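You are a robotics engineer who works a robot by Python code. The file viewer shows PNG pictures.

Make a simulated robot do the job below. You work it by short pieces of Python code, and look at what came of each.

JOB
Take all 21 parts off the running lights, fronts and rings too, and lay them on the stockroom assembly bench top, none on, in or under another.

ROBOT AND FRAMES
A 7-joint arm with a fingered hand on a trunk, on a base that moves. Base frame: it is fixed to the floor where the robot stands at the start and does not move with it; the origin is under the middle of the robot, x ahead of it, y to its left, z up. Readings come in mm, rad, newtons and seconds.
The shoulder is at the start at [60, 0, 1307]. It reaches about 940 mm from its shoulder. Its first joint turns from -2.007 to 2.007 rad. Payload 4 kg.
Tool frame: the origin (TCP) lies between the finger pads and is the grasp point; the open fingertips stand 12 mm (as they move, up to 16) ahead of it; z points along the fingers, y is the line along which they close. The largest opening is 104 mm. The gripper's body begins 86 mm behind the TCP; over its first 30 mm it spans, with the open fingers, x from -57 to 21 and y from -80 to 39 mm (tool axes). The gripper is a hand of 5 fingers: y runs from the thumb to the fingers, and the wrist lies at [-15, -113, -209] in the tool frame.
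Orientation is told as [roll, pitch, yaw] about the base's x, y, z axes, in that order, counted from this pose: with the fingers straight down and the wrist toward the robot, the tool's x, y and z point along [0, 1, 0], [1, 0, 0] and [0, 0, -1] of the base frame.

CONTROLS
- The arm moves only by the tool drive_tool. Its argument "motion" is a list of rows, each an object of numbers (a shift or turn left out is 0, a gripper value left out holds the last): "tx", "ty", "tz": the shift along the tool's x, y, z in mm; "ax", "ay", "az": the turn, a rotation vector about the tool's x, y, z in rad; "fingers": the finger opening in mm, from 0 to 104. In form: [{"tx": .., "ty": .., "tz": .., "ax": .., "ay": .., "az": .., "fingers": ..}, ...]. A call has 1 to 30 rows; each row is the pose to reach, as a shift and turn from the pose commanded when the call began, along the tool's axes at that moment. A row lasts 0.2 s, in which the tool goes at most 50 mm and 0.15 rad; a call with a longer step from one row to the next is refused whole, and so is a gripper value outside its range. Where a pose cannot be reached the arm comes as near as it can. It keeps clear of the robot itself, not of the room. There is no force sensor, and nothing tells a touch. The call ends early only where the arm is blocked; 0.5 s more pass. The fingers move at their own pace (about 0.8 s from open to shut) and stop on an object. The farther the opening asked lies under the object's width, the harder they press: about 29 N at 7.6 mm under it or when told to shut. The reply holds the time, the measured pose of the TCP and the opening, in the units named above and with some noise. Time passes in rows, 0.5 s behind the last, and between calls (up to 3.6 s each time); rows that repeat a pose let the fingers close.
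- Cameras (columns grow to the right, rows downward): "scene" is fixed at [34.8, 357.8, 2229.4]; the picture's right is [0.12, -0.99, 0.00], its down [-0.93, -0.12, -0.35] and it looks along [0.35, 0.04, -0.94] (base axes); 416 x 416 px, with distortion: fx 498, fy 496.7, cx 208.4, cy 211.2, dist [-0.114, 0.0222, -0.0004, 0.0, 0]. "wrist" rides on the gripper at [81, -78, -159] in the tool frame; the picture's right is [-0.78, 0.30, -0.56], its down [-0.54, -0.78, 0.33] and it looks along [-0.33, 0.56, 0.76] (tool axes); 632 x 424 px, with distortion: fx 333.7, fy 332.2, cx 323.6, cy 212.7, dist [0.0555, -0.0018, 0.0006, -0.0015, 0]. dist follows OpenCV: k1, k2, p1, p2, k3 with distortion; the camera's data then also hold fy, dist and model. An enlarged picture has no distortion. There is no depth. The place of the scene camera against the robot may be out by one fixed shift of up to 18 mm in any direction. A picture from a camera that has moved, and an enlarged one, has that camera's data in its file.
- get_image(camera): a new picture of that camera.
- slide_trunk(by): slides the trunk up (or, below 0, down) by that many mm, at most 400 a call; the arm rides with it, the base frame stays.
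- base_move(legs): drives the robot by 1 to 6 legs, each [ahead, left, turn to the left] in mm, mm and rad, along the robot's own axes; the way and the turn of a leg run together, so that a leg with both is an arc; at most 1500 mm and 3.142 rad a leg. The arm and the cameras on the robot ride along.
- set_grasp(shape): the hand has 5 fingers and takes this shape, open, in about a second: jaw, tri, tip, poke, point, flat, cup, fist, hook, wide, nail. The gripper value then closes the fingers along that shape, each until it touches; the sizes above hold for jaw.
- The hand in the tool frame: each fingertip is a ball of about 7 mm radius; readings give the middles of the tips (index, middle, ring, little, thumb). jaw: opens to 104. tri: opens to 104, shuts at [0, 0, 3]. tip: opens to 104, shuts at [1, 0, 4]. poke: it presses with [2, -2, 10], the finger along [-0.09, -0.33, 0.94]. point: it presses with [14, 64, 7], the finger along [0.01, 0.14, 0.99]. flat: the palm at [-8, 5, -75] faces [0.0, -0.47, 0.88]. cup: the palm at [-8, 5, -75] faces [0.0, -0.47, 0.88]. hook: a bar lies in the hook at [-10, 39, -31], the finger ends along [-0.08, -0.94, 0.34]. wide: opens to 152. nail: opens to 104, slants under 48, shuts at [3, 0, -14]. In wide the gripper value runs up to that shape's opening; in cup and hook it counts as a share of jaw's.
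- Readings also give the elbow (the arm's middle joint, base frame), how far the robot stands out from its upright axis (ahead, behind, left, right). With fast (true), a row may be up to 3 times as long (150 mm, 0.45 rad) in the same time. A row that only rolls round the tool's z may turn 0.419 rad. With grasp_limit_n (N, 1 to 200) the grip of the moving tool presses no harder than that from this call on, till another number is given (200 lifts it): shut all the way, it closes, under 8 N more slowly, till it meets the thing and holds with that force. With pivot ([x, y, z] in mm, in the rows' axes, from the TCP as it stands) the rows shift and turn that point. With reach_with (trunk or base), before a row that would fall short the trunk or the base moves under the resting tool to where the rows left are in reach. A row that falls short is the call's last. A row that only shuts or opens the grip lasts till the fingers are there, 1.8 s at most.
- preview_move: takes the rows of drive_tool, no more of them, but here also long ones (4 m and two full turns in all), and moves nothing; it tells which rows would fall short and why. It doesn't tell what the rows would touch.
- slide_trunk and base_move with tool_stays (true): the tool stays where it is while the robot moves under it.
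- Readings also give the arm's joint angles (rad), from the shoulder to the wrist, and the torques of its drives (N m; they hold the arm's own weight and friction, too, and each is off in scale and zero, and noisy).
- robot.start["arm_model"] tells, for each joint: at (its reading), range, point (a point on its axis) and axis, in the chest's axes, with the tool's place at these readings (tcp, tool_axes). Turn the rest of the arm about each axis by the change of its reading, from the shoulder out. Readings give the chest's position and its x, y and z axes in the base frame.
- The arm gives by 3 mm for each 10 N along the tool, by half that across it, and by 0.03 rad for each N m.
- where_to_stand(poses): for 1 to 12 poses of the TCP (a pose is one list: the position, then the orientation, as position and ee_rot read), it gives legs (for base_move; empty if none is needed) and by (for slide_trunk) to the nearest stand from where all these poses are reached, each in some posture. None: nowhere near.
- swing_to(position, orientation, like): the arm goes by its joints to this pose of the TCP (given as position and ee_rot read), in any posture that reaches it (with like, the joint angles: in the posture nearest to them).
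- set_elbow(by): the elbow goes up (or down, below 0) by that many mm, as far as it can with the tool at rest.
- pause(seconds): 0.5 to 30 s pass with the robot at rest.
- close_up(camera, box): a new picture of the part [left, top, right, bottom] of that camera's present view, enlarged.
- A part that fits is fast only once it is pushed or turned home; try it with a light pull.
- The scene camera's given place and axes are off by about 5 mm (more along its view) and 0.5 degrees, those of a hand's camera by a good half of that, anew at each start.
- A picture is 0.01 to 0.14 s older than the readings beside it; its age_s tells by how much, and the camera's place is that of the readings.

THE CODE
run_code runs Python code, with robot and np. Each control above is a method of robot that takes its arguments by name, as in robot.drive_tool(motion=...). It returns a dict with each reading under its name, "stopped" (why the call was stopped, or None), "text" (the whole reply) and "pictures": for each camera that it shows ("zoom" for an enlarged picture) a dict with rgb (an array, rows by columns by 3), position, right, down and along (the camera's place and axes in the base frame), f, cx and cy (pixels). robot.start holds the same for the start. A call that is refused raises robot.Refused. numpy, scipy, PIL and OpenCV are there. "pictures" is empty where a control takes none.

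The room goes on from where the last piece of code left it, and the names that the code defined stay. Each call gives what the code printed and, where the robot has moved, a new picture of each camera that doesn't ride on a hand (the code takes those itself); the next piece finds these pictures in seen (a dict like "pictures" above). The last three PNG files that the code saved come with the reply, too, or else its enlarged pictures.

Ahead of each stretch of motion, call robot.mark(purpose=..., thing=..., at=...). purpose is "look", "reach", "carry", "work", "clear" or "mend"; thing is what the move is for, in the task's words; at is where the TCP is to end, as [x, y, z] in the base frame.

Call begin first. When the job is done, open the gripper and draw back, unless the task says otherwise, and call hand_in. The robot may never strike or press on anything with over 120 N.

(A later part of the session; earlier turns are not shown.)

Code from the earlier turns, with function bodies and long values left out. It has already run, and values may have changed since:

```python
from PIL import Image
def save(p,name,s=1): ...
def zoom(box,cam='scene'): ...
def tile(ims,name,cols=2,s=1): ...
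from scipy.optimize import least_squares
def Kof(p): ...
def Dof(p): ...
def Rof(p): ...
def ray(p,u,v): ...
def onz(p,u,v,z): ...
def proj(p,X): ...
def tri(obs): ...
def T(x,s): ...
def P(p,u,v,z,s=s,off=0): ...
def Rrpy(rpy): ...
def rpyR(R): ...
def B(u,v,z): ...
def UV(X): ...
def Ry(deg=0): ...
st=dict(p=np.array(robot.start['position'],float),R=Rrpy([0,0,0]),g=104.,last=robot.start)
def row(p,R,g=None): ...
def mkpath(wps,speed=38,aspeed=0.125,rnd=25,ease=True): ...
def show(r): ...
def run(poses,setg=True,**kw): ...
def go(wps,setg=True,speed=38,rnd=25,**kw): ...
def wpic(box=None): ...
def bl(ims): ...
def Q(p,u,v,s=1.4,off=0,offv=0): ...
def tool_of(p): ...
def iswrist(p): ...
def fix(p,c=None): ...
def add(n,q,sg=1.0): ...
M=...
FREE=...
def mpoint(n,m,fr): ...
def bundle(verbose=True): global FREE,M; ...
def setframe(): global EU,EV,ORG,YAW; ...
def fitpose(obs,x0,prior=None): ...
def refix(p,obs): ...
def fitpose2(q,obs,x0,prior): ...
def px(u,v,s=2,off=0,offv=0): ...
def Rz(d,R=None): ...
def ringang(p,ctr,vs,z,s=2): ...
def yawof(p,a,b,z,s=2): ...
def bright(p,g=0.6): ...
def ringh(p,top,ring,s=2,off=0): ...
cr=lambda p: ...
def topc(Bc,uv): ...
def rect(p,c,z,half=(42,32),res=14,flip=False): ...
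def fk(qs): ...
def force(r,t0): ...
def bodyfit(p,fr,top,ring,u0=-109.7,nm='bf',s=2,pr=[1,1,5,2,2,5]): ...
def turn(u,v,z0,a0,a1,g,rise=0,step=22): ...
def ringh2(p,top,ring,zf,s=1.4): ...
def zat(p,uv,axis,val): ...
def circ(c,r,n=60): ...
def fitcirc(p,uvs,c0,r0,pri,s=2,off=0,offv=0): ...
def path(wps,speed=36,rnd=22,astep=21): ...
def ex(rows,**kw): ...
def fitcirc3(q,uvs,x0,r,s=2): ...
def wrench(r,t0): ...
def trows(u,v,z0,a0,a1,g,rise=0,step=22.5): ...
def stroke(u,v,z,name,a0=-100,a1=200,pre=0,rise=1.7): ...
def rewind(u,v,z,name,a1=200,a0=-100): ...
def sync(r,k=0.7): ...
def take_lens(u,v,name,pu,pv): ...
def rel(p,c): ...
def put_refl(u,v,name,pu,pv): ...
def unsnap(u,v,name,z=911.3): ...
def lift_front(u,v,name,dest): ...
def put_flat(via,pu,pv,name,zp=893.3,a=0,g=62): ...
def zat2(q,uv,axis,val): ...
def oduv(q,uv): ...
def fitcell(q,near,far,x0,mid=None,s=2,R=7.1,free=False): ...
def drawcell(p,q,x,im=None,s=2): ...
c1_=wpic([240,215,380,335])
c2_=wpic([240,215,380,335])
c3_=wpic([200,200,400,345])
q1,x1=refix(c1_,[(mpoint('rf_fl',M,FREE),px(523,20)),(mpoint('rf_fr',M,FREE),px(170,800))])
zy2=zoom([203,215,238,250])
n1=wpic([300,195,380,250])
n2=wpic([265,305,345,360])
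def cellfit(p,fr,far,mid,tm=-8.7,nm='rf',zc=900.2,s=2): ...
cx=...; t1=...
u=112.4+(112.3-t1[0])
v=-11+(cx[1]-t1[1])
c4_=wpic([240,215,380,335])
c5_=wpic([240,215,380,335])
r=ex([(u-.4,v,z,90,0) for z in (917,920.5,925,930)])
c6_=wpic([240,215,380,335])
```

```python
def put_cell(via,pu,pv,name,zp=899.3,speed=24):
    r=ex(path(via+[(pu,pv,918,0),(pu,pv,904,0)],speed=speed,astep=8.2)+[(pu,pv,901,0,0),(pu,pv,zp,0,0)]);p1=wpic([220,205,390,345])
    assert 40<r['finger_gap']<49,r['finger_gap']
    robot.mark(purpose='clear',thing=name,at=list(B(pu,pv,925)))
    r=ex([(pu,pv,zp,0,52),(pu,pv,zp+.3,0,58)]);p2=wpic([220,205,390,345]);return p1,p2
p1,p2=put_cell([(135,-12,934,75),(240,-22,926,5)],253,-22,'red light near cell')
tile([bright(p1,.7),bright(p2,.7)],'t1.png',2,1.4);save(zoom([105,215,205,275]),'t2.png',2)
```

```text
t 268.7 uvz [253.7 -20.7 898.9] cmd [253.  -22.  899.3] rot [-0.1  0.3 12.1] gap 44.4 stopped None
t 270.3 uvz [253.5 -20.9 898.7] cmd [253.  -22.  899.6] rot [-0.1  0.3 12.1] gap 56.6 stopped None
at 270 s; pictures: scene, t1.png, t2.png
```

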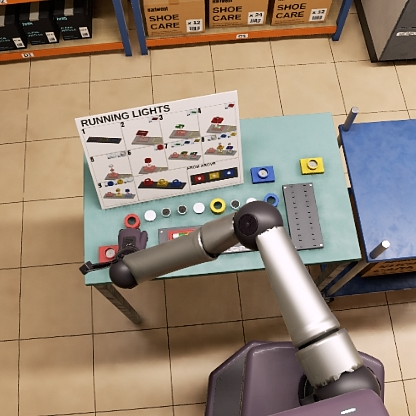

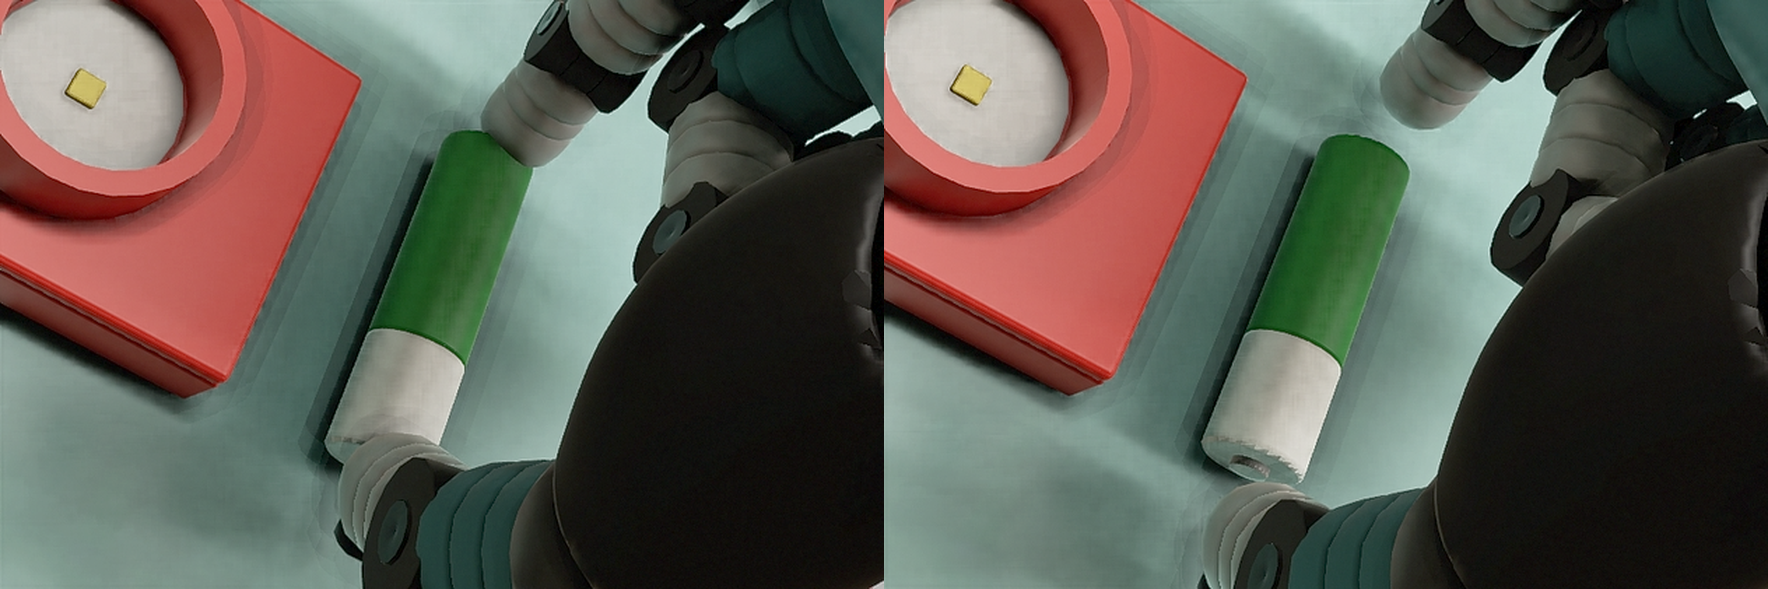

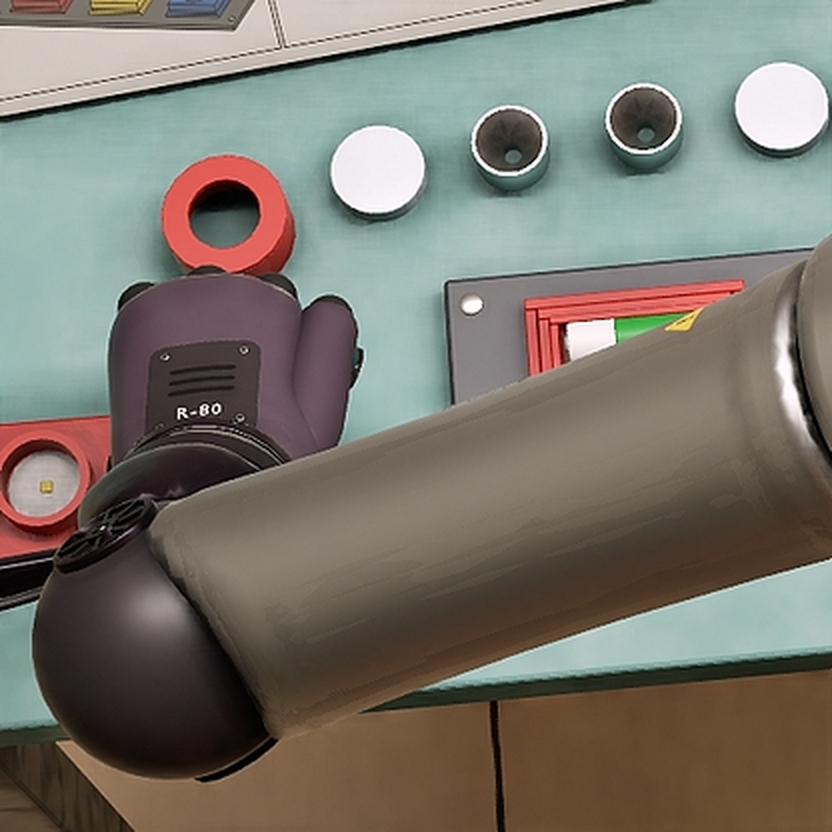

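```python
def to_cell(via,u,v,name):
    robot.mark(purpose='reach',thing=name,at=list(B(u,v,911)))
    r=ex(path(via+[(u,v,934,90,56),(u,v,920,90,55)],speed=38,astep=15),fast=True)
    return wpic([200,200,400,345])
c7_=to_cell([(253,-22,928,0,58)],110.5,8,'red light far cell');save(bright(c7_,.7),'t1.png',2);save(zoom([105,215,205,275]),'t2.png',2)
```

```text
t 272.6 uvz [111.7   7.6 919.5] cmd [110.5   8.  920. ] rot [  0.3   0.1 102.2] gap 55.4 stopped None
at 273 s; pictures: scene, t1.png, t2.png
```

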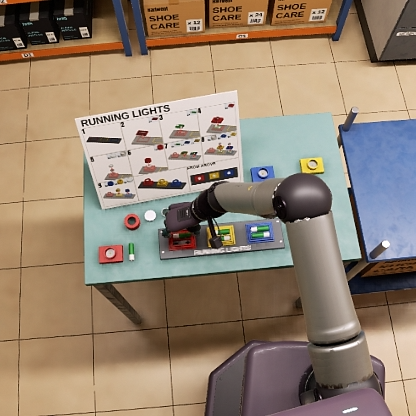

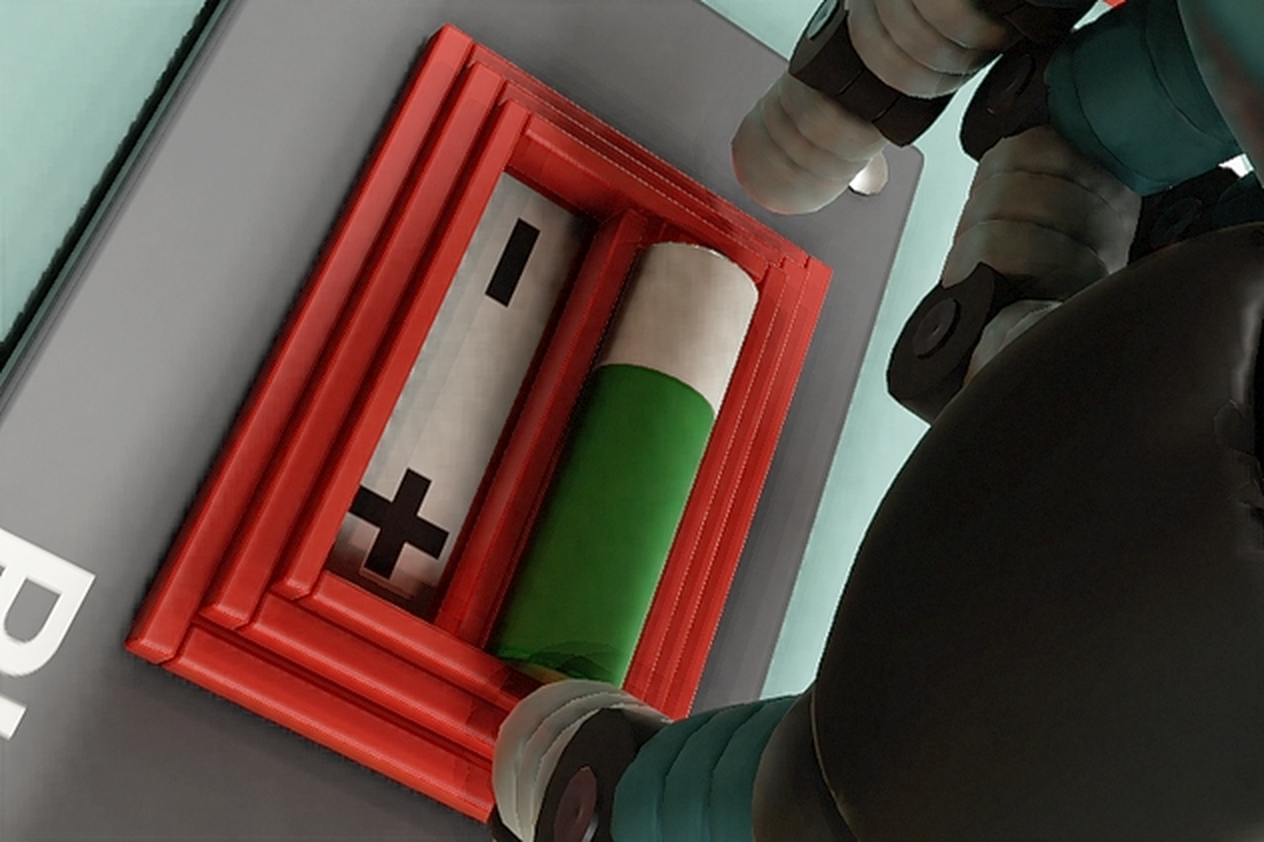

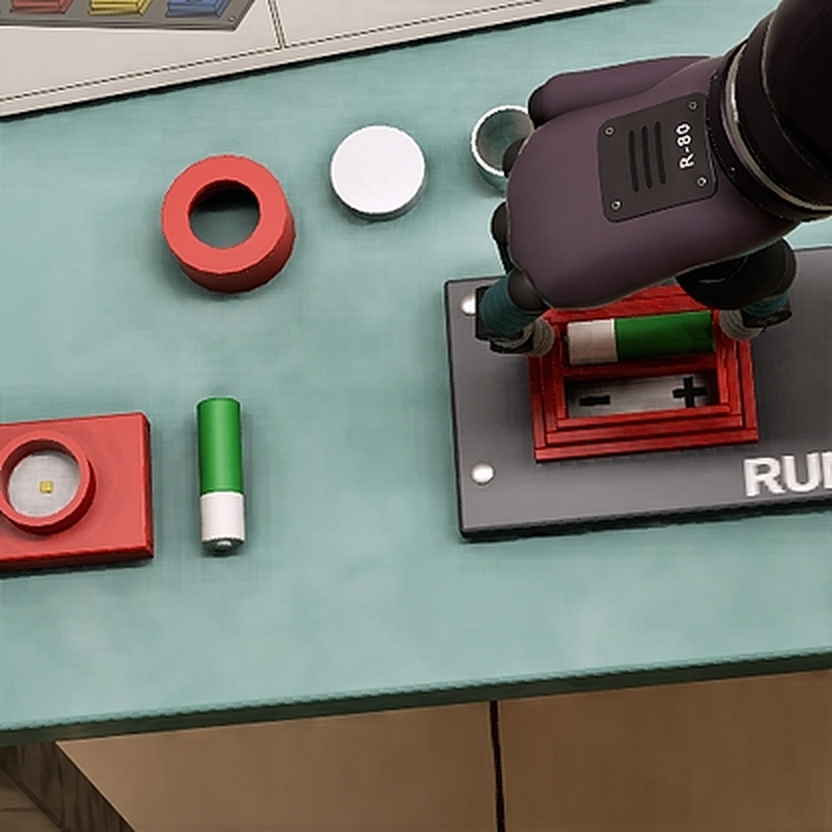

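```python
import inspect
t,c=cellfit(c7_,dict(fl=(447,24),fr=(129,645),bl=(833,270)),[(645,247),(680,242),(715,252),(745,272),(758,295)],[(597,367),(640,367),(685,384),(714,410)],tm=8.7)
save(c7_,'a.png') if False else None
```

```text
tcp [109.9   8.  919.9] cell [109.1   9.4] [ 0.1  0.2  0.2  0.   0.1  0.1 -0.3 -0.2  0.1]
at 273 s; pictures: none, as the robot has not moved
```

```python
u,v=111.2,9.3
r=ex([(u,v,914.5,90,54),(u,v,910.6,90,52),(u,v,910.3,90,0),(u,v,910.3,90,0)],grasp_limit_n=5)
pa=wpic([240,215,380,335])
if 40<r['finger_gap']<49:
    robot.mark(purpose='carry',thing='red light far cell',at=list(B(227,-22,899.3)))
    r=ex([(u,v,z,90,0) for z in (912.3,914.5,917,920.5,925,930)])
    pb=wpic([240,215,380,335]);tile([pa,pb],'a.png')
else: save(pa,'a.png')
```

```text
t 274.6 uvz [112.7   9.  911.8] cmd [111.2   9.3 910.3] rot [  0.4  -0.1 102. ] gap 43.9 stopped None
t 276.5 uvz [111.9   9.6 929.4] cmd [111.2   9.3 930. ] rot [  0.2   0.2 101.9] gap 29.2 stopped None
at 276 s; pictures: scene, a.png
```

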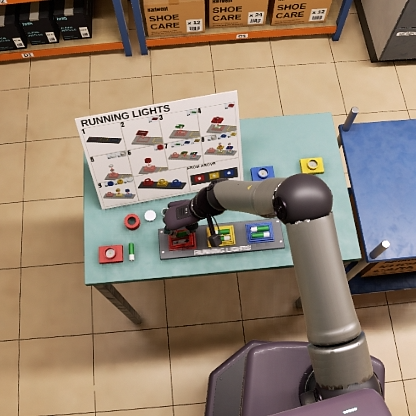

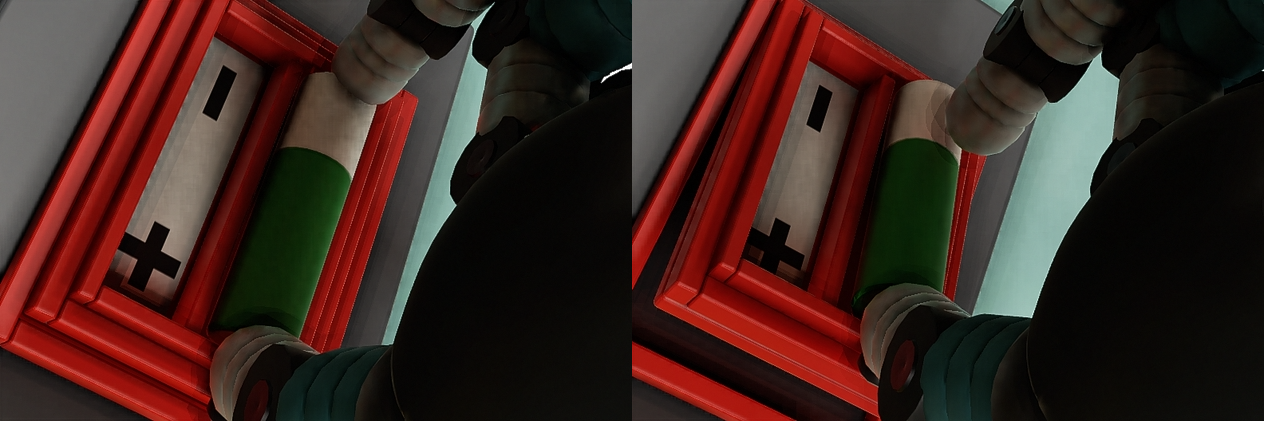

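```python
pc=wpic([200,200,400,345]);pw=wpic();z=zoom([160,205,220,265])
tile([pc,pw],'a.png');save(z,'b.png',2)
r=robot.pause(seconds=0.5) if False else None
print(st['last']['text'])
```

```text
t: 276.5
position: [450.1, 486.9, 929.4]
ee_rot: [0.004, 0.003, 1.778]
finger_gap: 29.2
shape: tip
fingertips: [[0.2, 16.8, 2.4], [-9.1, -3.3, -57.2], [-24.8, -4.6, -63.4], [-36.4, -6.2, -69.3], [-0.3, -22.8, 2.2]]
joint angles: [-0.38, 1.187, 0.26, 1.449, -2.271, -0.508, 1.052]
joint torques: [-3.09, -16.64, 3.88, -6.64, 0.65, -0.51, -0.05]
elbow: [367.4, 231.5, 1437.2]
joints allow a turn about the tool's z of: [3.491, -4.887]
trunk travel left (down, up): [-886.0, 104.0]
robot x, y, heading: [6.0, 109.4, 0.001]
stands out: [539.0, 276.0, 419.0, 276.0]
chest position: [9.5, 114.8, 1304.0]
chest axes: [[1.0, 0.0023, -0.0018], [-0.0023, 1.0, -0.0013], [0.0017, 0.0013, 1.0]]
at 279 s; pictures: a.png, b.png
```

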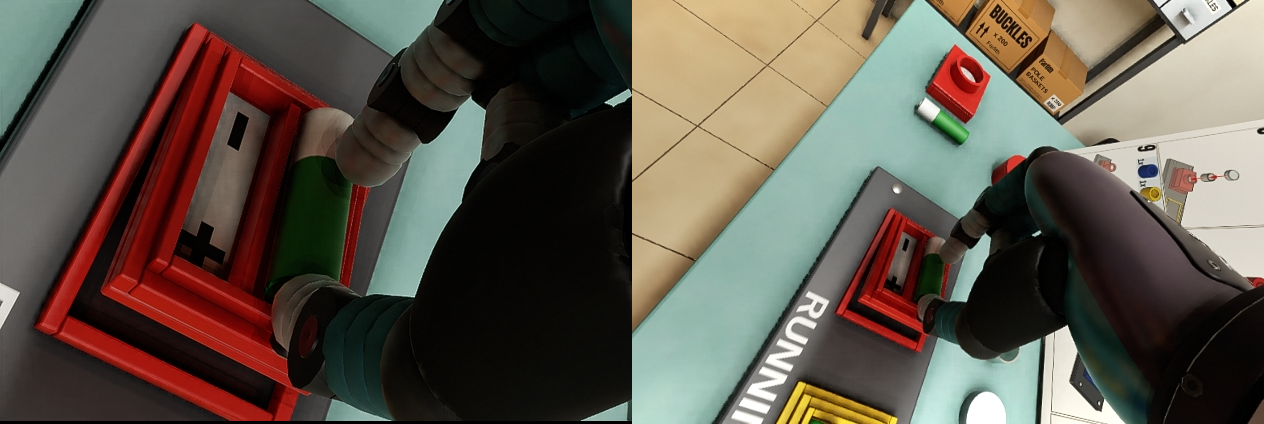

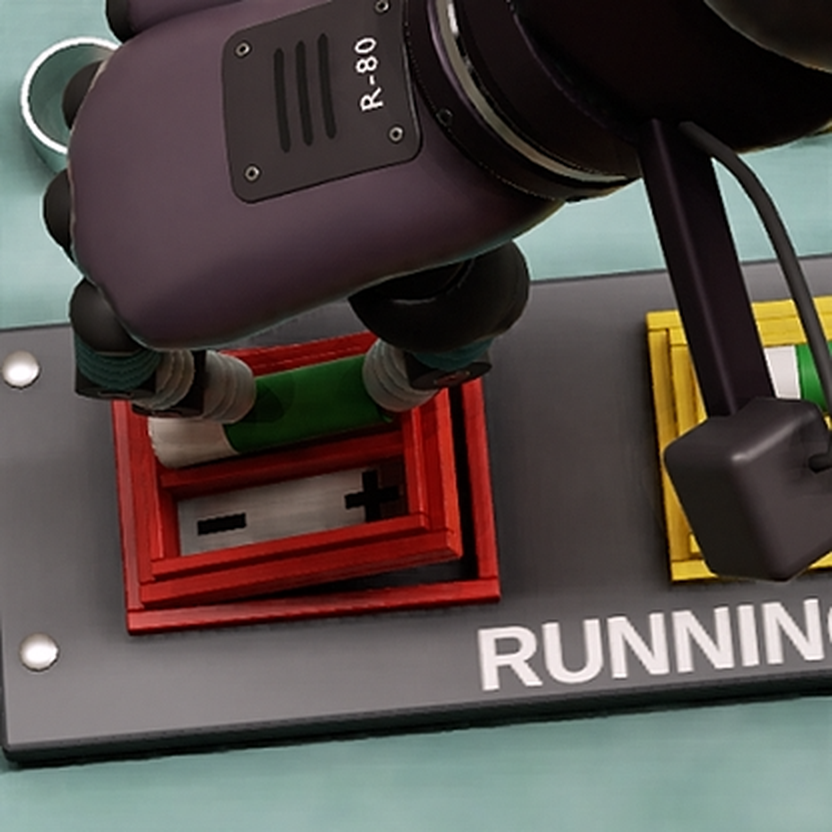

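```python
pc=wpic([205,205,375,335]);z=zoom([165,225,201,255])
save(bright(pc) if False else pc,'a.png',2);save(z,'b.png',2)
print(pc['rgb'].shape,z['rgb'].shape)
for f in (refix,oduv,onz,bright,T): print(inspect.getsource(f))
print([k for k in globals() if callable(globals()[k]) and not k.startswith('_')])
```

```text
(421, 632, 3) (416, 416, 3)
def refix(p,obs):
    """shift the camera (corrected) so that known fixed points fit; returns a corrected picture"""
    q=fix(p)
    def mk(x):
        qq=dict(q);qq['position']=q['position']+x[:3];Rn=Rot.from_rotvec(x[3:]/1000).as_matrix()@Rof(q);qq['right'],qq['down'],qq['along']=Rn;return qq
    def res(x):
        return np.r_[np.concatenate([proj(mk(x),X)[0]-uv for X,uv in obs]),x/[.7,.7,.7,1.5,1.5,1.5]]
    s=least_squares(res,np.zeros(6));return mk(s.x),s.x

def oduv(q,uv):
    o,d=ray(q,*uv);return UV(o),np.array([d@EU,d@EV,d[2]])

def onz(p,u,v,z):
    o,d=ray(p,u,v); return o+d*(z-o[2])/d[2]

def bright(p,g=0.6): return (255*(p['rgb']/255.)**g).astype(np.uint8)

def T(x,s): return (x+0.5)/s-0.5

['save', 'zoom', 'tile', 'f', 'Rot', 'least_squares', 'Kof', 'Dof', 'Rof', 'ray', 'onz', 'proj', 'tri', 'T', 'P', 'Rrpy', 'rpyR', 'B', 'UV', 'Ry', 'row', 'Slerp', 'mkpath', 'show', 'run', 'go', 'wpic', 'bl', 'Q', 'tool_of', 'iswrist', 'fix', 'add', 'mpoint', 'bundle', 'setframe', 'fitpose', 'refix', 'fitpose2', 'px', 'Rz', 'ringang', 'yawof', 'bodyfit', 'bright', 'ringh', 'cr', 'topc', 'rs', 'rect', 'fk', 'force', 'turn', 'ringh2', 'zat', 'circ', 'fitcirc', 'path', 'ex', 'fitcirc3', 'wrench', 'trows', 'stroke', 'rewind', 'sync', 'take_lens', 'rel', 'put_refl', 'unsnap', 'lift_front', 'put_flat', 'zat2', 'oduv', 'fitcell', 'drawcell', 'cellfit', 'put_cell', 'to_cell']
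at 281 s; pictures: a.png, b.png
```

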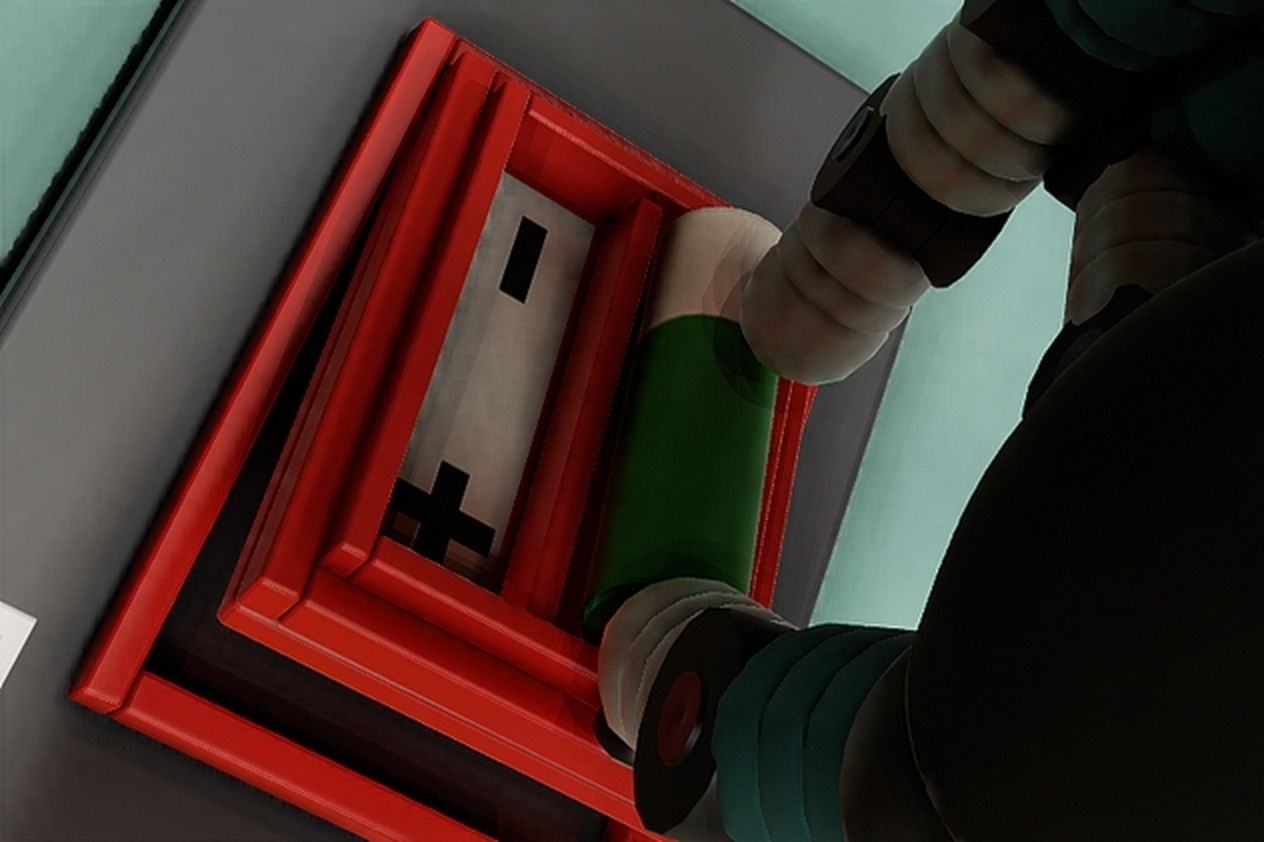

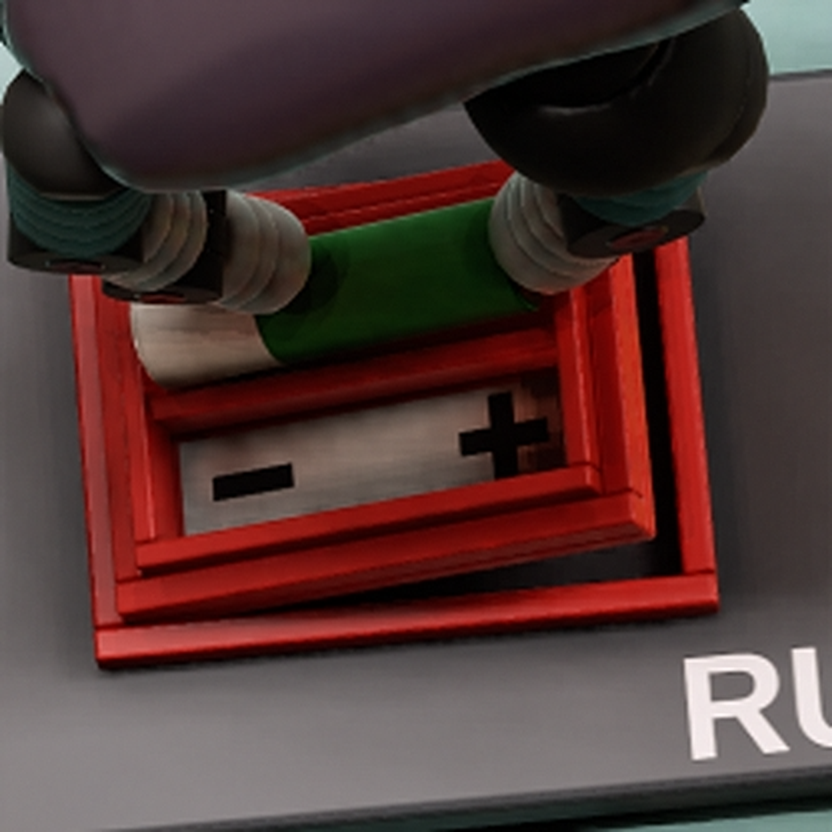

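```python
q1,x1=refix(pc,[(mpoint('rf_fl',M,FREE),px(425,18)),(mpoint('rf_fr',M,FREE),px(72,690))])
q2,x2=refix(z,[(mpoint('rf_fl',M,FREE),px(97,657)),(mpoint('rf_fr',M,FREE),px(717,599))])
print(x1,x2)
def tr(a,b):
    o1,d1=ray(q1,*px(*a));o2,d2=ray(q2,*px(*b))
    A=np.c_[d1,-d2];t=np.linalg.lstsq(A,o2-o1,rcond=None)[0];X1=o1+t[0]*d1;X2=o2+t[1]*d2
    return UV((X1+X2)/2),np.linalg.norm(X1-X2)
for n,a,b in [('lip fr',(335,552),(598,480)),('lip fl',(508,82),(138,556)),('ledge fr',(243,600),(641,510)),('ledge fl',(462,55),(119,597)),('plus',(443,513),(503,436)),('minus',(523,260),(253,483)),('fl',(425,18),(97,657)),('fr',(72,690),(717,599))]:
    print(n,*tr(a,b))
print(UV(tool_of(pc)[0]+x1[:3]))
```

```text
[ 1.7 -0.5  0.3  1.  -0.8  1. ] [-0.  -0.   0.   0.1 -0.  -0.1]
lip fr [ 85.2 -20.  921. ] 0.16638897767146332
lip fl [141.  -19.2 903.5] 0.5216827291844465
ledge fr [ 80.4 -22.9 914.7] 1.0799091022347551
ledge fl [143.8 -23.1 898.5] 1.4580710225422011
plus [ 96.2  -9.8 909.9] 0.7623417391681803
minus [126.8  -9.4 899. ] 0.7929839121178517
fl [147.3 -28.3 894.5] 0.15961706055451452
fr [ 72.4 -28.5 894.9] 0.19237227933977322
[110.3  10.3 930.4]
at 281 s; pictures: none, as the robot has not moved
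```

```python
def cellres(x,obs):
    c=np.array(x[:3]);a=np.array([np.cos(x[3])*np.cos(x[4]),np.cos(x[3])*np.sin(x[4]),np.sin(x[3])])
    out=[]
    for q,uv,t in obs:
        o,d=oduv(q,px(*uv))
        if t is None:
            n=np.cross(a,d);n/=np.linalg.norm(n);out.append(abs((o-c)@n)-7.05)
        else:
            s=(t-(o-c)@a)/(d@a);X=o+s*d-c-t*a;out.append(np.linalg.norm(X)-7.05)
    return out
obs=[(q1,p,8.7) for p in [(650,332),(690,315),(735,320)]]+[(q1,p,24.3) for p in [(672,225),(700,210),(740,210),(778,230)]]+[(q1,p,None) for p in [(665,260),(640,360),(610,520),(778,400),(755,560)]]+[(q1,(584,612),-24.3)]
obs+=[(q2,p,None) for p in [(200,382),(300,358),(450,325),(330,234),(480,200)]]
s=least_squares(cellres,[115,9,915,0,0],args=(obs,));print(s.x[:3],np.degrees(s.x[3:]),np.round(s.fun,1))
print(tr((650,332),(280,365)))
```

```text
[115.5   8.6 914. ] [-6.4 -6.1] [-0.  -3.5 -3.7  3.4 -1.3 -4.8 -0.9 -0.6 -0.4 -1.1  0.1  0.8  2.   0.1 -0.   0.2 -0.4 -0.5]
(array([122. ,   1.9, 909.7]), np.float64(1.2006607500152533))
at 281 s; pictures: none, as the robot has not moved
```

```python
best=[]
for u0 in (108,113,118):
  for z0 in (908,913,918):
    for p0 in (-.35,-.15):
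        s=least_squares(cellres,[u0,9,z0,p0,0],args=(obs,));best.append((s.cost,s.x,s.fun))
best.sort(key=lambda b:b[0]);b=best[0];print(b[0],b[1][:3],np.degrees(b[1][3:]),np.round(b[2],1))
```

```text
0.7549882846514114 [111.6   7.8 917.9] [-22.9   0.9] [ 0.1 -0.  -0.1  0.2  0.1 -0.  -0.2 -0.7 -0.3 -0.6 -0.2 -0.3  0.2  0.4  0.  -0.2 -0.3 -0. ]
at 281 s; pictures: none, as the robot has not moved
```

```python
r=robot.get_image(camera='wrist');print({k:v for k,v in r.items() if k not in('pictures',)})
L=[(k,UV(tool_of(v)[0]).round(1),round(v['f']),v['rgb'].shape) for k,v in list(globals().items()) if isinstance(v,dict) and 'rgb' in v and 'position' in v and iswrist(v)]
for l in L:
    if 95<l[1][0]<260 and l[1][2]<935 and abs(l[1][1])<30: print(l)
save(pa,'a.png',2)
```

```text
{'stopped': None, 'text': 'taken', 'taken': ''}
('pc', array([111.1,   8.7, 930.1]), 1085, (421, 632, 3))
('q', array([109.1,  -4.3, 927.5]), 974, (421, 632, 3))
('p1', array([254. , -20.7, 899.8]), 1009, (421, 632, 3))
('p2', array([253.8, -20.9, 899.6]), 1009, (421, 632, 3))
('pa', array([110.4,   9.6, 910.6]), 1177, (421, 632, 3))
('pb', array([111.6,   8.6, 929.8]), 1177, (421, 632, 3))
('r1', array([110. ,   1.5, 930.4]), 1008, (421, 632, 3))
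('r2', array([110.2,  -0.2, 931.2]), 1008, (421, 632, 3))
('r3', array([109.8,   2.1, 934.8]), 1008, (421, 632, 3))
('r7', array([109.6,  -1.1, 934.9]), 1174, (421, 632, 3))
('r8', array([110.7,   0.9, 934.7]), 1281, (421, 632, 3))
('r9', array([110.5,   1.2, 932.5]), 1281, (421, 632, 3))
('r11', array([111. ,  -0. , 911.6]), 1174, (421, 632, 3))
('c0_', array([109.6,  -6.9, 925.8]), 974, (421, 632, 3))
('qq', array([109.1,  -4.3, 927.5]), 974, (421, 632, 3))
('hh', array([109.6,  -6.9, 925.8]), 3532, (421, 632, 3))
('c1_', array([113.3, -11. , 910.9]), 1177, (421, 632, 3))
('c2_', array([115.2, -11.5, 923. ]), 1177, (421, 632, 3))
('c3_', array([112. , -11.9, 918.9]), 974, (421, 632, 3))
('q1', array([109.5,  12.9, 932.1]), 1085, (421, 632, 3))
('n1', array([112. , -11.9, 918.9]), 2549, (421, 632, 3))
('n2', array([112. , -11.9, 918.9]), 2594, (421, 632, 3))
('c4_', array([112.9,  -9.1, 912.5]), 1177, (421, 632, 3))
('c5_', array([113.3,  -8.4, 913.7]), 1177, (421, 632, 3))
('c6_', array([111.7, -10.2, 930.1]), 1177, (421, 632, 3))
('c7_', array([110.1,   7.8, 920.2]), 974, (421, 632, 3))
('pw', array([111.1,   8.8, 930.1]), 334, (424, 632, 3))
at 283 s; pictures: a.png
```

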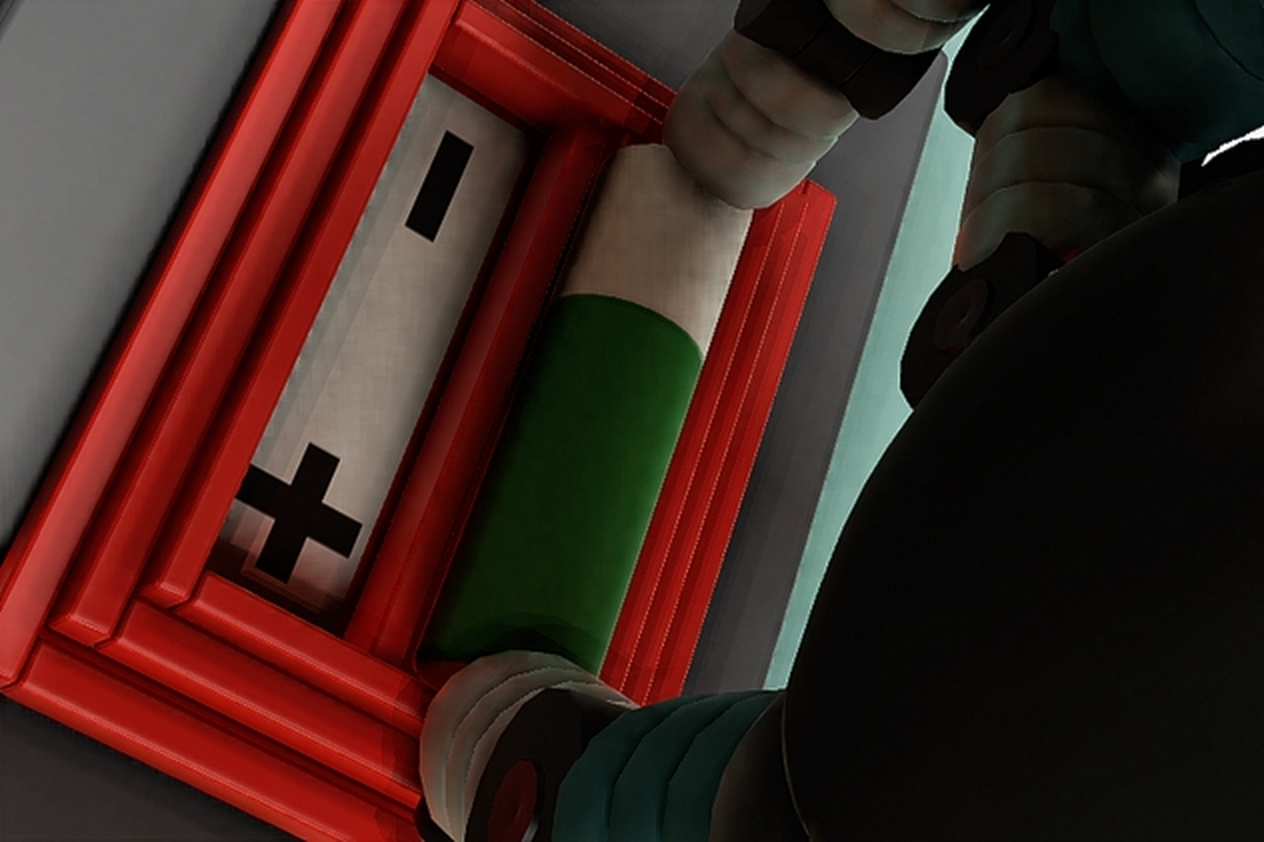

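```python
tile([c1_,c2_,c4_,c5_,c6_,pa],'a.png',cols=2)
tile([p1,p2],'b.png')
```

```text
at 283 s; pictures: a.png, b.png
```

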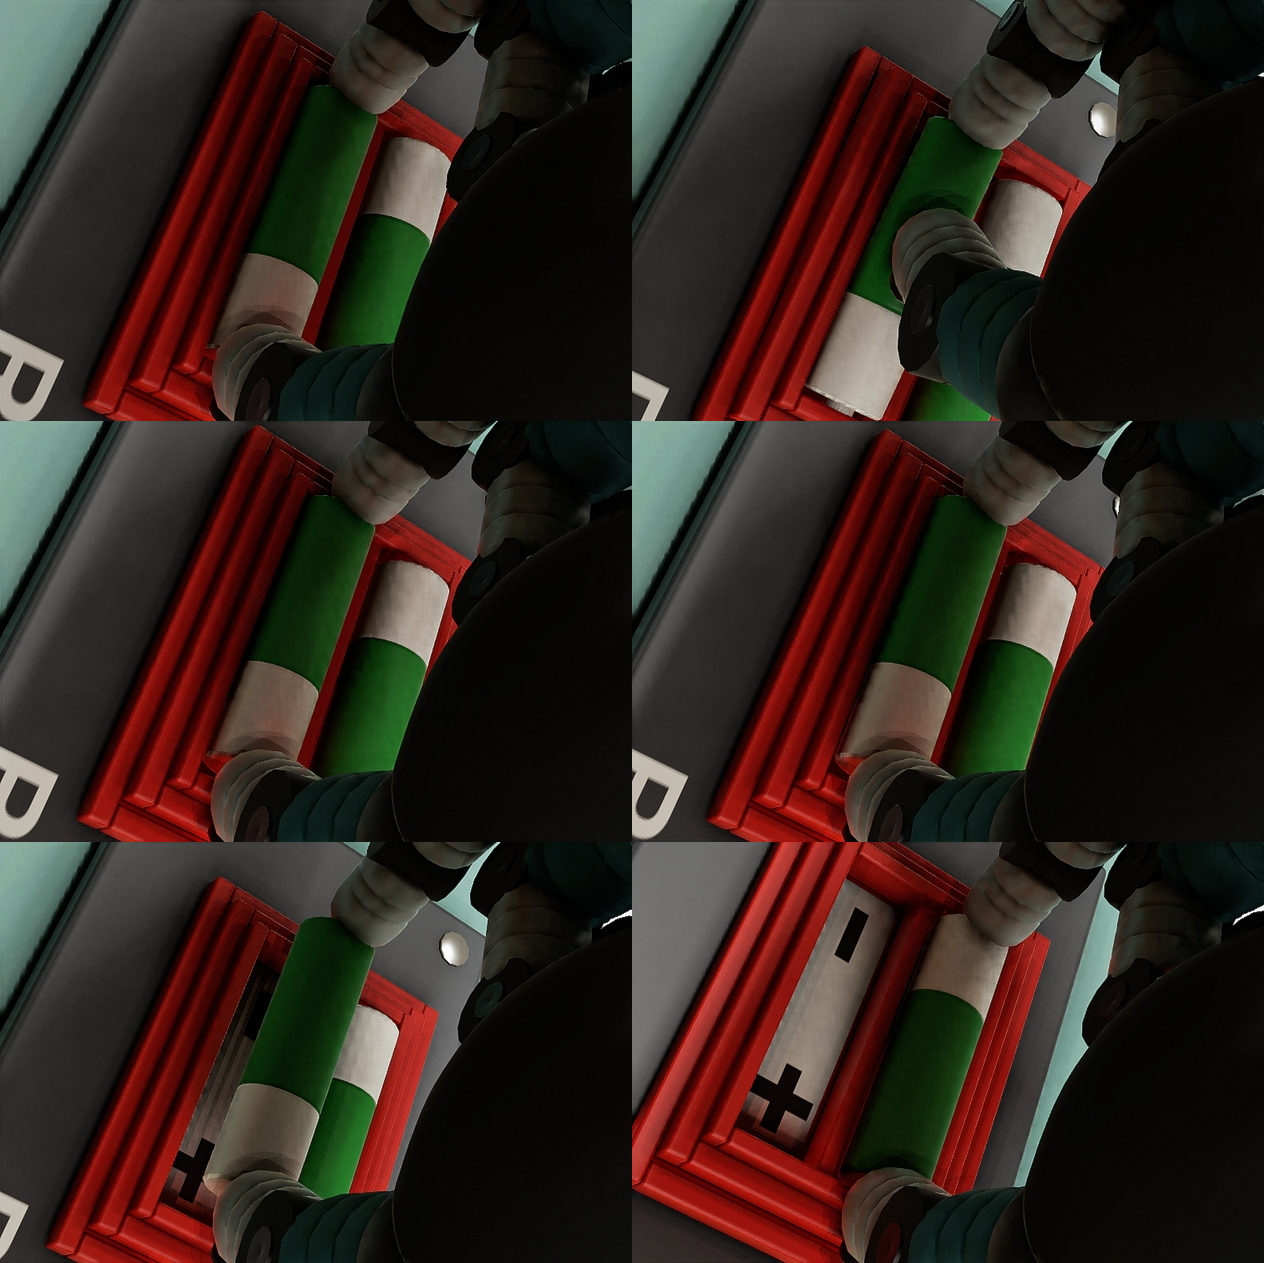

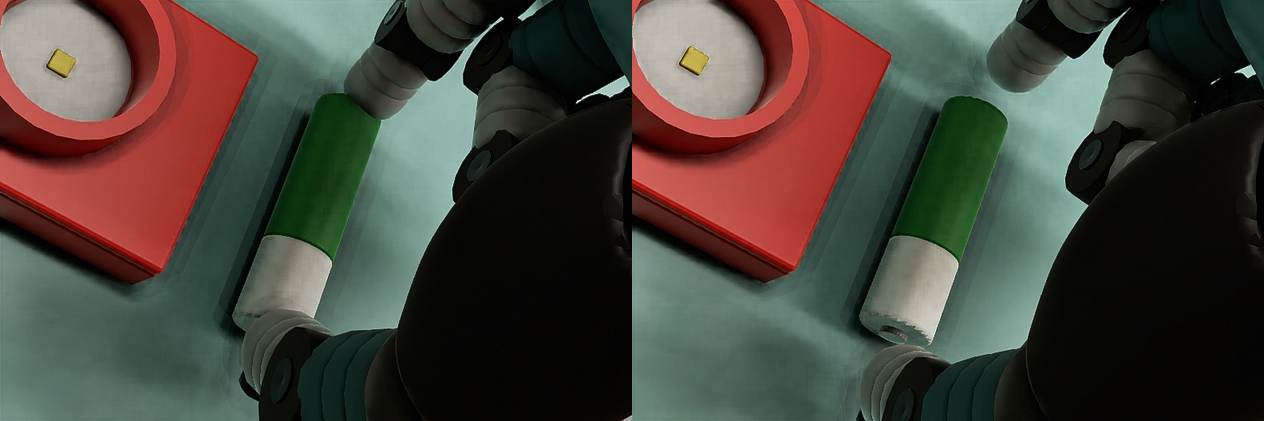

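```python
for n,p,fr in [('c1',c1_,dict(fl=(262,11),fr=(83,405))),('c4',c4_,dict(fl=(252,4),fr=(78,394))),('c5',c5_,dict(fl=(252,7),fr=(76,398))),('c6',c6_,dict(fl=(220,35),fr=(48,404),bl=(438,170))),('pa',pa,dict(bl=(417,99),fr=(-3,337))),('pb',pb,dict(fl=(157,-8),bl=(357,133)))]:
    qq,xx=refix(p,[(mpoint('rf_'+k,M,FREE),np.array(uv,float)) for k,uv in fr.items()])
    print(n,UV(tool_of(p)[0]).round(1),UV(tool_of(p)[0]+xx[:3]).round(1),xx.round(1),[np.round(proj(qq,mpoint('rf_'+k,M,FREE))[0]-uv,1) for k,uv in fr.items()])
print(M)
tile([Image.fromarray(bright(c4_)).crop((150,230,400,421)).resize((750,573),Image.LANCZOS).__array__(),Image.fromarray(bright(pa)).crop((150,230,400,421)).resize((750,573),Image.LANCZOS).__array__(),Image.fromarray(bright(c4_)).crop((240,0,490,191)).resize((750,573),Image.LANCZOS).__array__(),Image.fromarray(bright(pa)).crop((240,0,490,191)).resize((750,573),Image.LANCZOS).__array__()],'a.png')
```

```text
c1 [113.3 -11.  910.9] [113.9  -9.3 911. ] [ 1.5  0.9  0.1 -0.4  0.   2.7] [array([-2.9, -0.7]), array([2.8, 0.6])]
c4 [112.9  -9.1 912.5] [112.6  -8.1 912.8] [ 1.  -0.1  0.3  0.3 -0.3  1. ] [array([-0.8, -0.4]), array([0.9, 0.5])]
c5 [113.3  -8.4 913.7] [113.1  -8.1 913.2] [ 0.4 -0.1 -0.6  0.2  0.8  1.3] [array([-1.7, -0. ]), array([1.3, 0.2])]
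c6 [111.7 -10.2 930.1] [112.3  -9.4 929.3] [ 0.7  0.8 -0.7 -0.1  0.7  1.2] [array([-2., -1.]), array([ 2.4, -0.1]), array([-0.8,  1.2])]
pa [110.4   9.6 910.6] [110.    7.7 912.7] [-1.8 -0.9  2.1  0.7 -2.1 -3.3] [array([4.1, 2. ]), array([-3.2, -1.9])]
pb [111.6   8.6 929.8] [109.6   6.  934.2] [-2.2 -2.6  4.4 -1.4 -1.1  3.8] [array([-11.6,  -0.3]), array([12.4, -0.2])]
{'ox': np.float64(464.2662383665086), 'oy': np.float64(375.4856442138109), 'yaw': np.float64(12.133532939312518), 'd': np.float64(109.85792141057603), 'a': np.float64(32.69182115138824), 'b': np.float64(23.511348190845787), 'zf': np.float64(912.7336208087556), 'zr': np.float64(937.2468694202288), 'fa': np.float64(37.474684793908835), 'fb': np.float64(28.353326095759524), 'zn': np.float64(894.5320520033868), 'zs': np.float64(890.7339097290767), 'su': np.float64(165.83643157225413), 'sv1': np.float64(29.866942783267298), 'sv0': np.float64(-29.93180123437736)}
Traceback (most recent call last):
  File "code122", line 5, in <module>
    tile([Image.fromarray(bright(c4_)).crop((150,230,400,421)).resize((750,573),Image.LANCZOS).__array__(),Image.fromarray(bright(pa)).crop((150,230,400,421)).resize((750,573),Image.LANCZOS).__array__(),Image.fromarray(bright(c4_)).crop((240,0,490,191)).resize((750,573),Image.LANCZOS).__array__(),Image.fromarray(bright(pa)).crop((240,0,490,191)).resize((750,573),Image.LANCZOS).__array__()],'a.png')
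          ^^^^^^^^^^^^^^^^^^^^^^^^^^^^^^^^^^^^^^^^^^^^^^^^^^^^^^^^^^^^^^^^^^^^^^^^^^^^^^^^^^^^^^^^^^^^^^
AttributeError: 'Image' object has no attribute '__array__'
at 283 s; pictures: none, as the robot has not moved
```

```python
robot.mark(purpose='mend',thing='red light back and far cell',at=list(B(110.5,9.3,919)))
r=ex([(111.0,9.3,926,90,0),(110.8,9.3,922,90,0),(110.5,9.3,919,90,0),(110.5,9.3,918,90,40),(110.5,9.3,918.5,90,50),(110.5,9.3,919.5,90,55)])
print(r['fingertips'])
c8_=wpic([200,200,400,345]);z=zoom([165,225,201,255]);save(c8_,'a.png',2);save(z,'b.png',2)
```

```text
t 285.0 uvz [111.1   9.9 919.5] cmd [110.5   9.3 919.5] rot [  0.2   0.1 102. ] gap 53.9 stopped None
[[0.2, 34.3, 4.2], [-8.2, -4.0, -47.5], [-25.3, -7.6, -55.2], [-35.7, -8.1, -61.7], [0.2, -35.6, 2.6]]
at 285 s; pictures: scene, a.png, b.png
```

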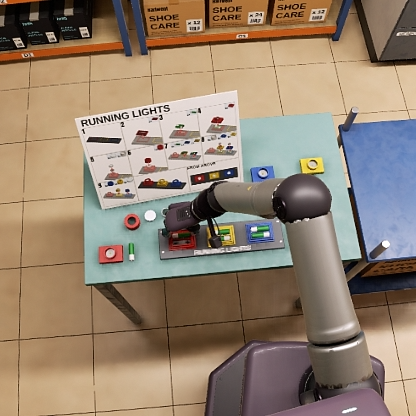

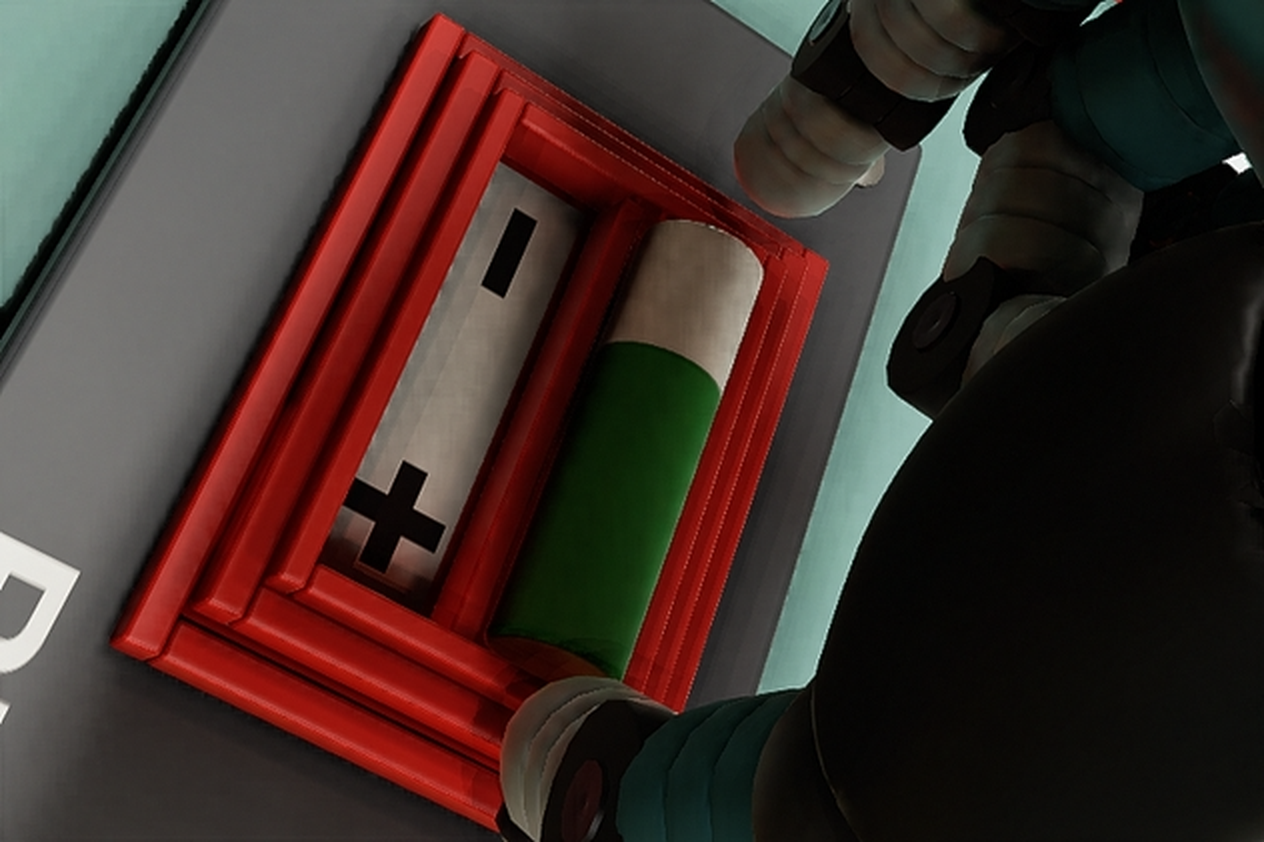

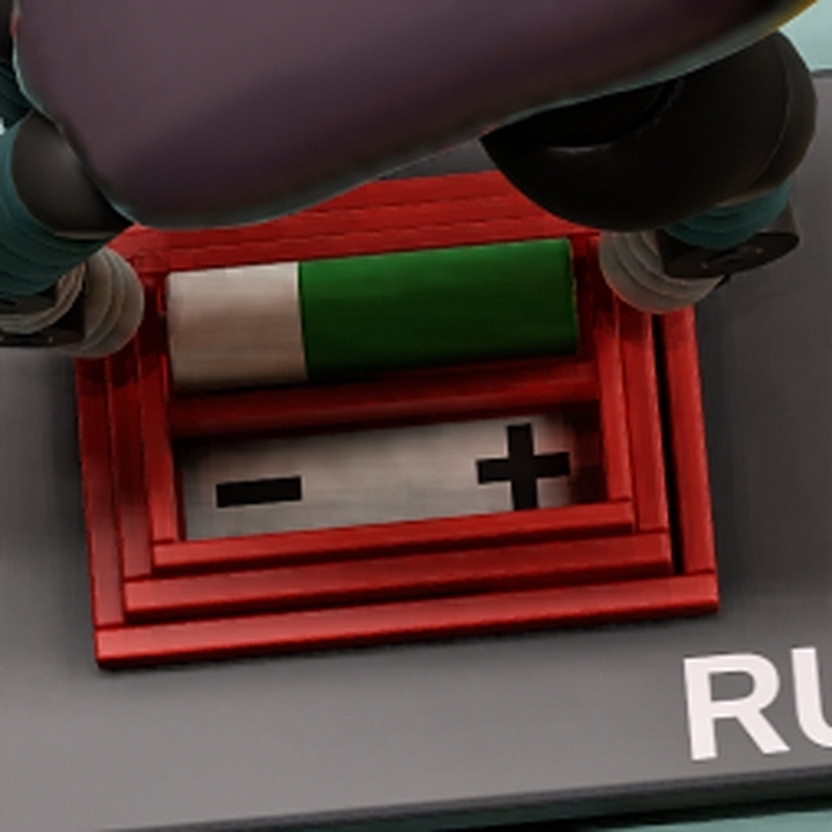

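```python
t,c=cellfit(c8_,dict(fl=(438,13),fr=(112,645),bl=(829,263)),[(660,223),(690,219),(725,229),(752,250),(764,275)],[(610,342),(650,343),(695,362),(720,390)],tm=8.7)
q1,x1=refix(c8_,[(mpoint('rf_'+k,M,FREE),px(*uv)) for k,uv in dict(fl=(438,13),fr=(112,645),bl=(829,263)).items()])
q2,x2=refix(z,[(mpoint('rf_fl',M,FREE),px(97,657)),(mpoint('rf_fr',M,FREE),px(717,599))])
for n,uv,zz in [('lip fr out',(272,580),901.5),('lip fr in',(316,565),901.5),('lip fl out',(500,88),901.5),('lip fl in',(522,120),901.5),('ledge fr',(196,605),898.3),('ledge fl',(464,52),898.3),('lip bl',(783,258),901.5),('ledge bl',(812,262),898.3)]:
    print(n,UV(onz(q1,*px(*uv),zz)).round(1))
for n,uv,zz in [('cell +u top',(170,320),907.2),('cell -u top',(574,290),907.2),('bound',(303,310),907.2),('lip fr out',(633,523),901.5),('lip fl out',(156,560),901.5),('lip in -u',(598,420),901.5),('lip in +u',(168,420),901.5),('ledge fr',(669,555),898.3),('ledge fl',(126,603),898.3)]:
    print(n,UV(onz(q2,*px(*uv),zz)).round(1))
# finger ball
def ball(q,pts,r=7.0):
    def rs(x): 
        return [np.linalg.norm(np.cross(x[:3]-o,d))-r for o,d in [oduv(q,px(*p)) for p in pts]]
    return rs
s=least_squares(lambda x:np.r_[ball(q1,[(735,155),(742,185),(765,210),(795,218),(825,210),(742,130)])(x),ball(q2,[(143,300),(135,330),(115,352),(132,270),(95,357)])(x)],[144,9,916]);print('finger',s.x,s.fun.round(1))
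s=least_squares(lambda x:np.r_[ball(q2,[(602,250),(610,285),(635,308),(665,313)])(x),(x[2]-917)],[75,9,916]);print('thumb',s.x,s.fun.round(1))
```

```text
tcp [110.6   9.9 917.9] cell [111.7  10.2] [-0.3  0.2  0.4 -0.1  0.1 -0.  -0.1 -0.2 -0.1]
lip fr out [ 81.8 -19.5 901.5]
lip fr in [ 84.9 -16.3 901.5]
lip fl out [139.4 -19.8 901.5]
lip fl in [137.5 -16.1 901.5]
ledge fr [ 77.6 -24.1 898.3]
ledge fl [142.8 -24.4 898.3]
lip bl [140.4  19.1 901.5]
ledge bl [144.1  24.4 898.3]
cell +u top [135.    9.  907.2]
cell -u top [ 86.3   8.1 907.2]
bound [118.9   8.7 907.2]
lip fr out [ 81.7 -19.9 901.5]
lip fl out [139.  -19.1 901.5]
lip in -u [ 84.8  -6.7 901.5]
lip in +u [136.4  -1.7 901.5]
ledge fr [ 77.7 -23.4 898.3]
ledge fl [143.1 -23.1 898.3]
finger [144.6  10.1 914.9] [-0.1 -0.   0.1  0.1 -0.1 -0.4  0.   0.1  0.3 -0.3 -0. ]
thumb [ 75.5   8.4 917. ] [-0. -0.  0. -0. -0.]
at 285 s; pictures: none, as the robot has not moved
```

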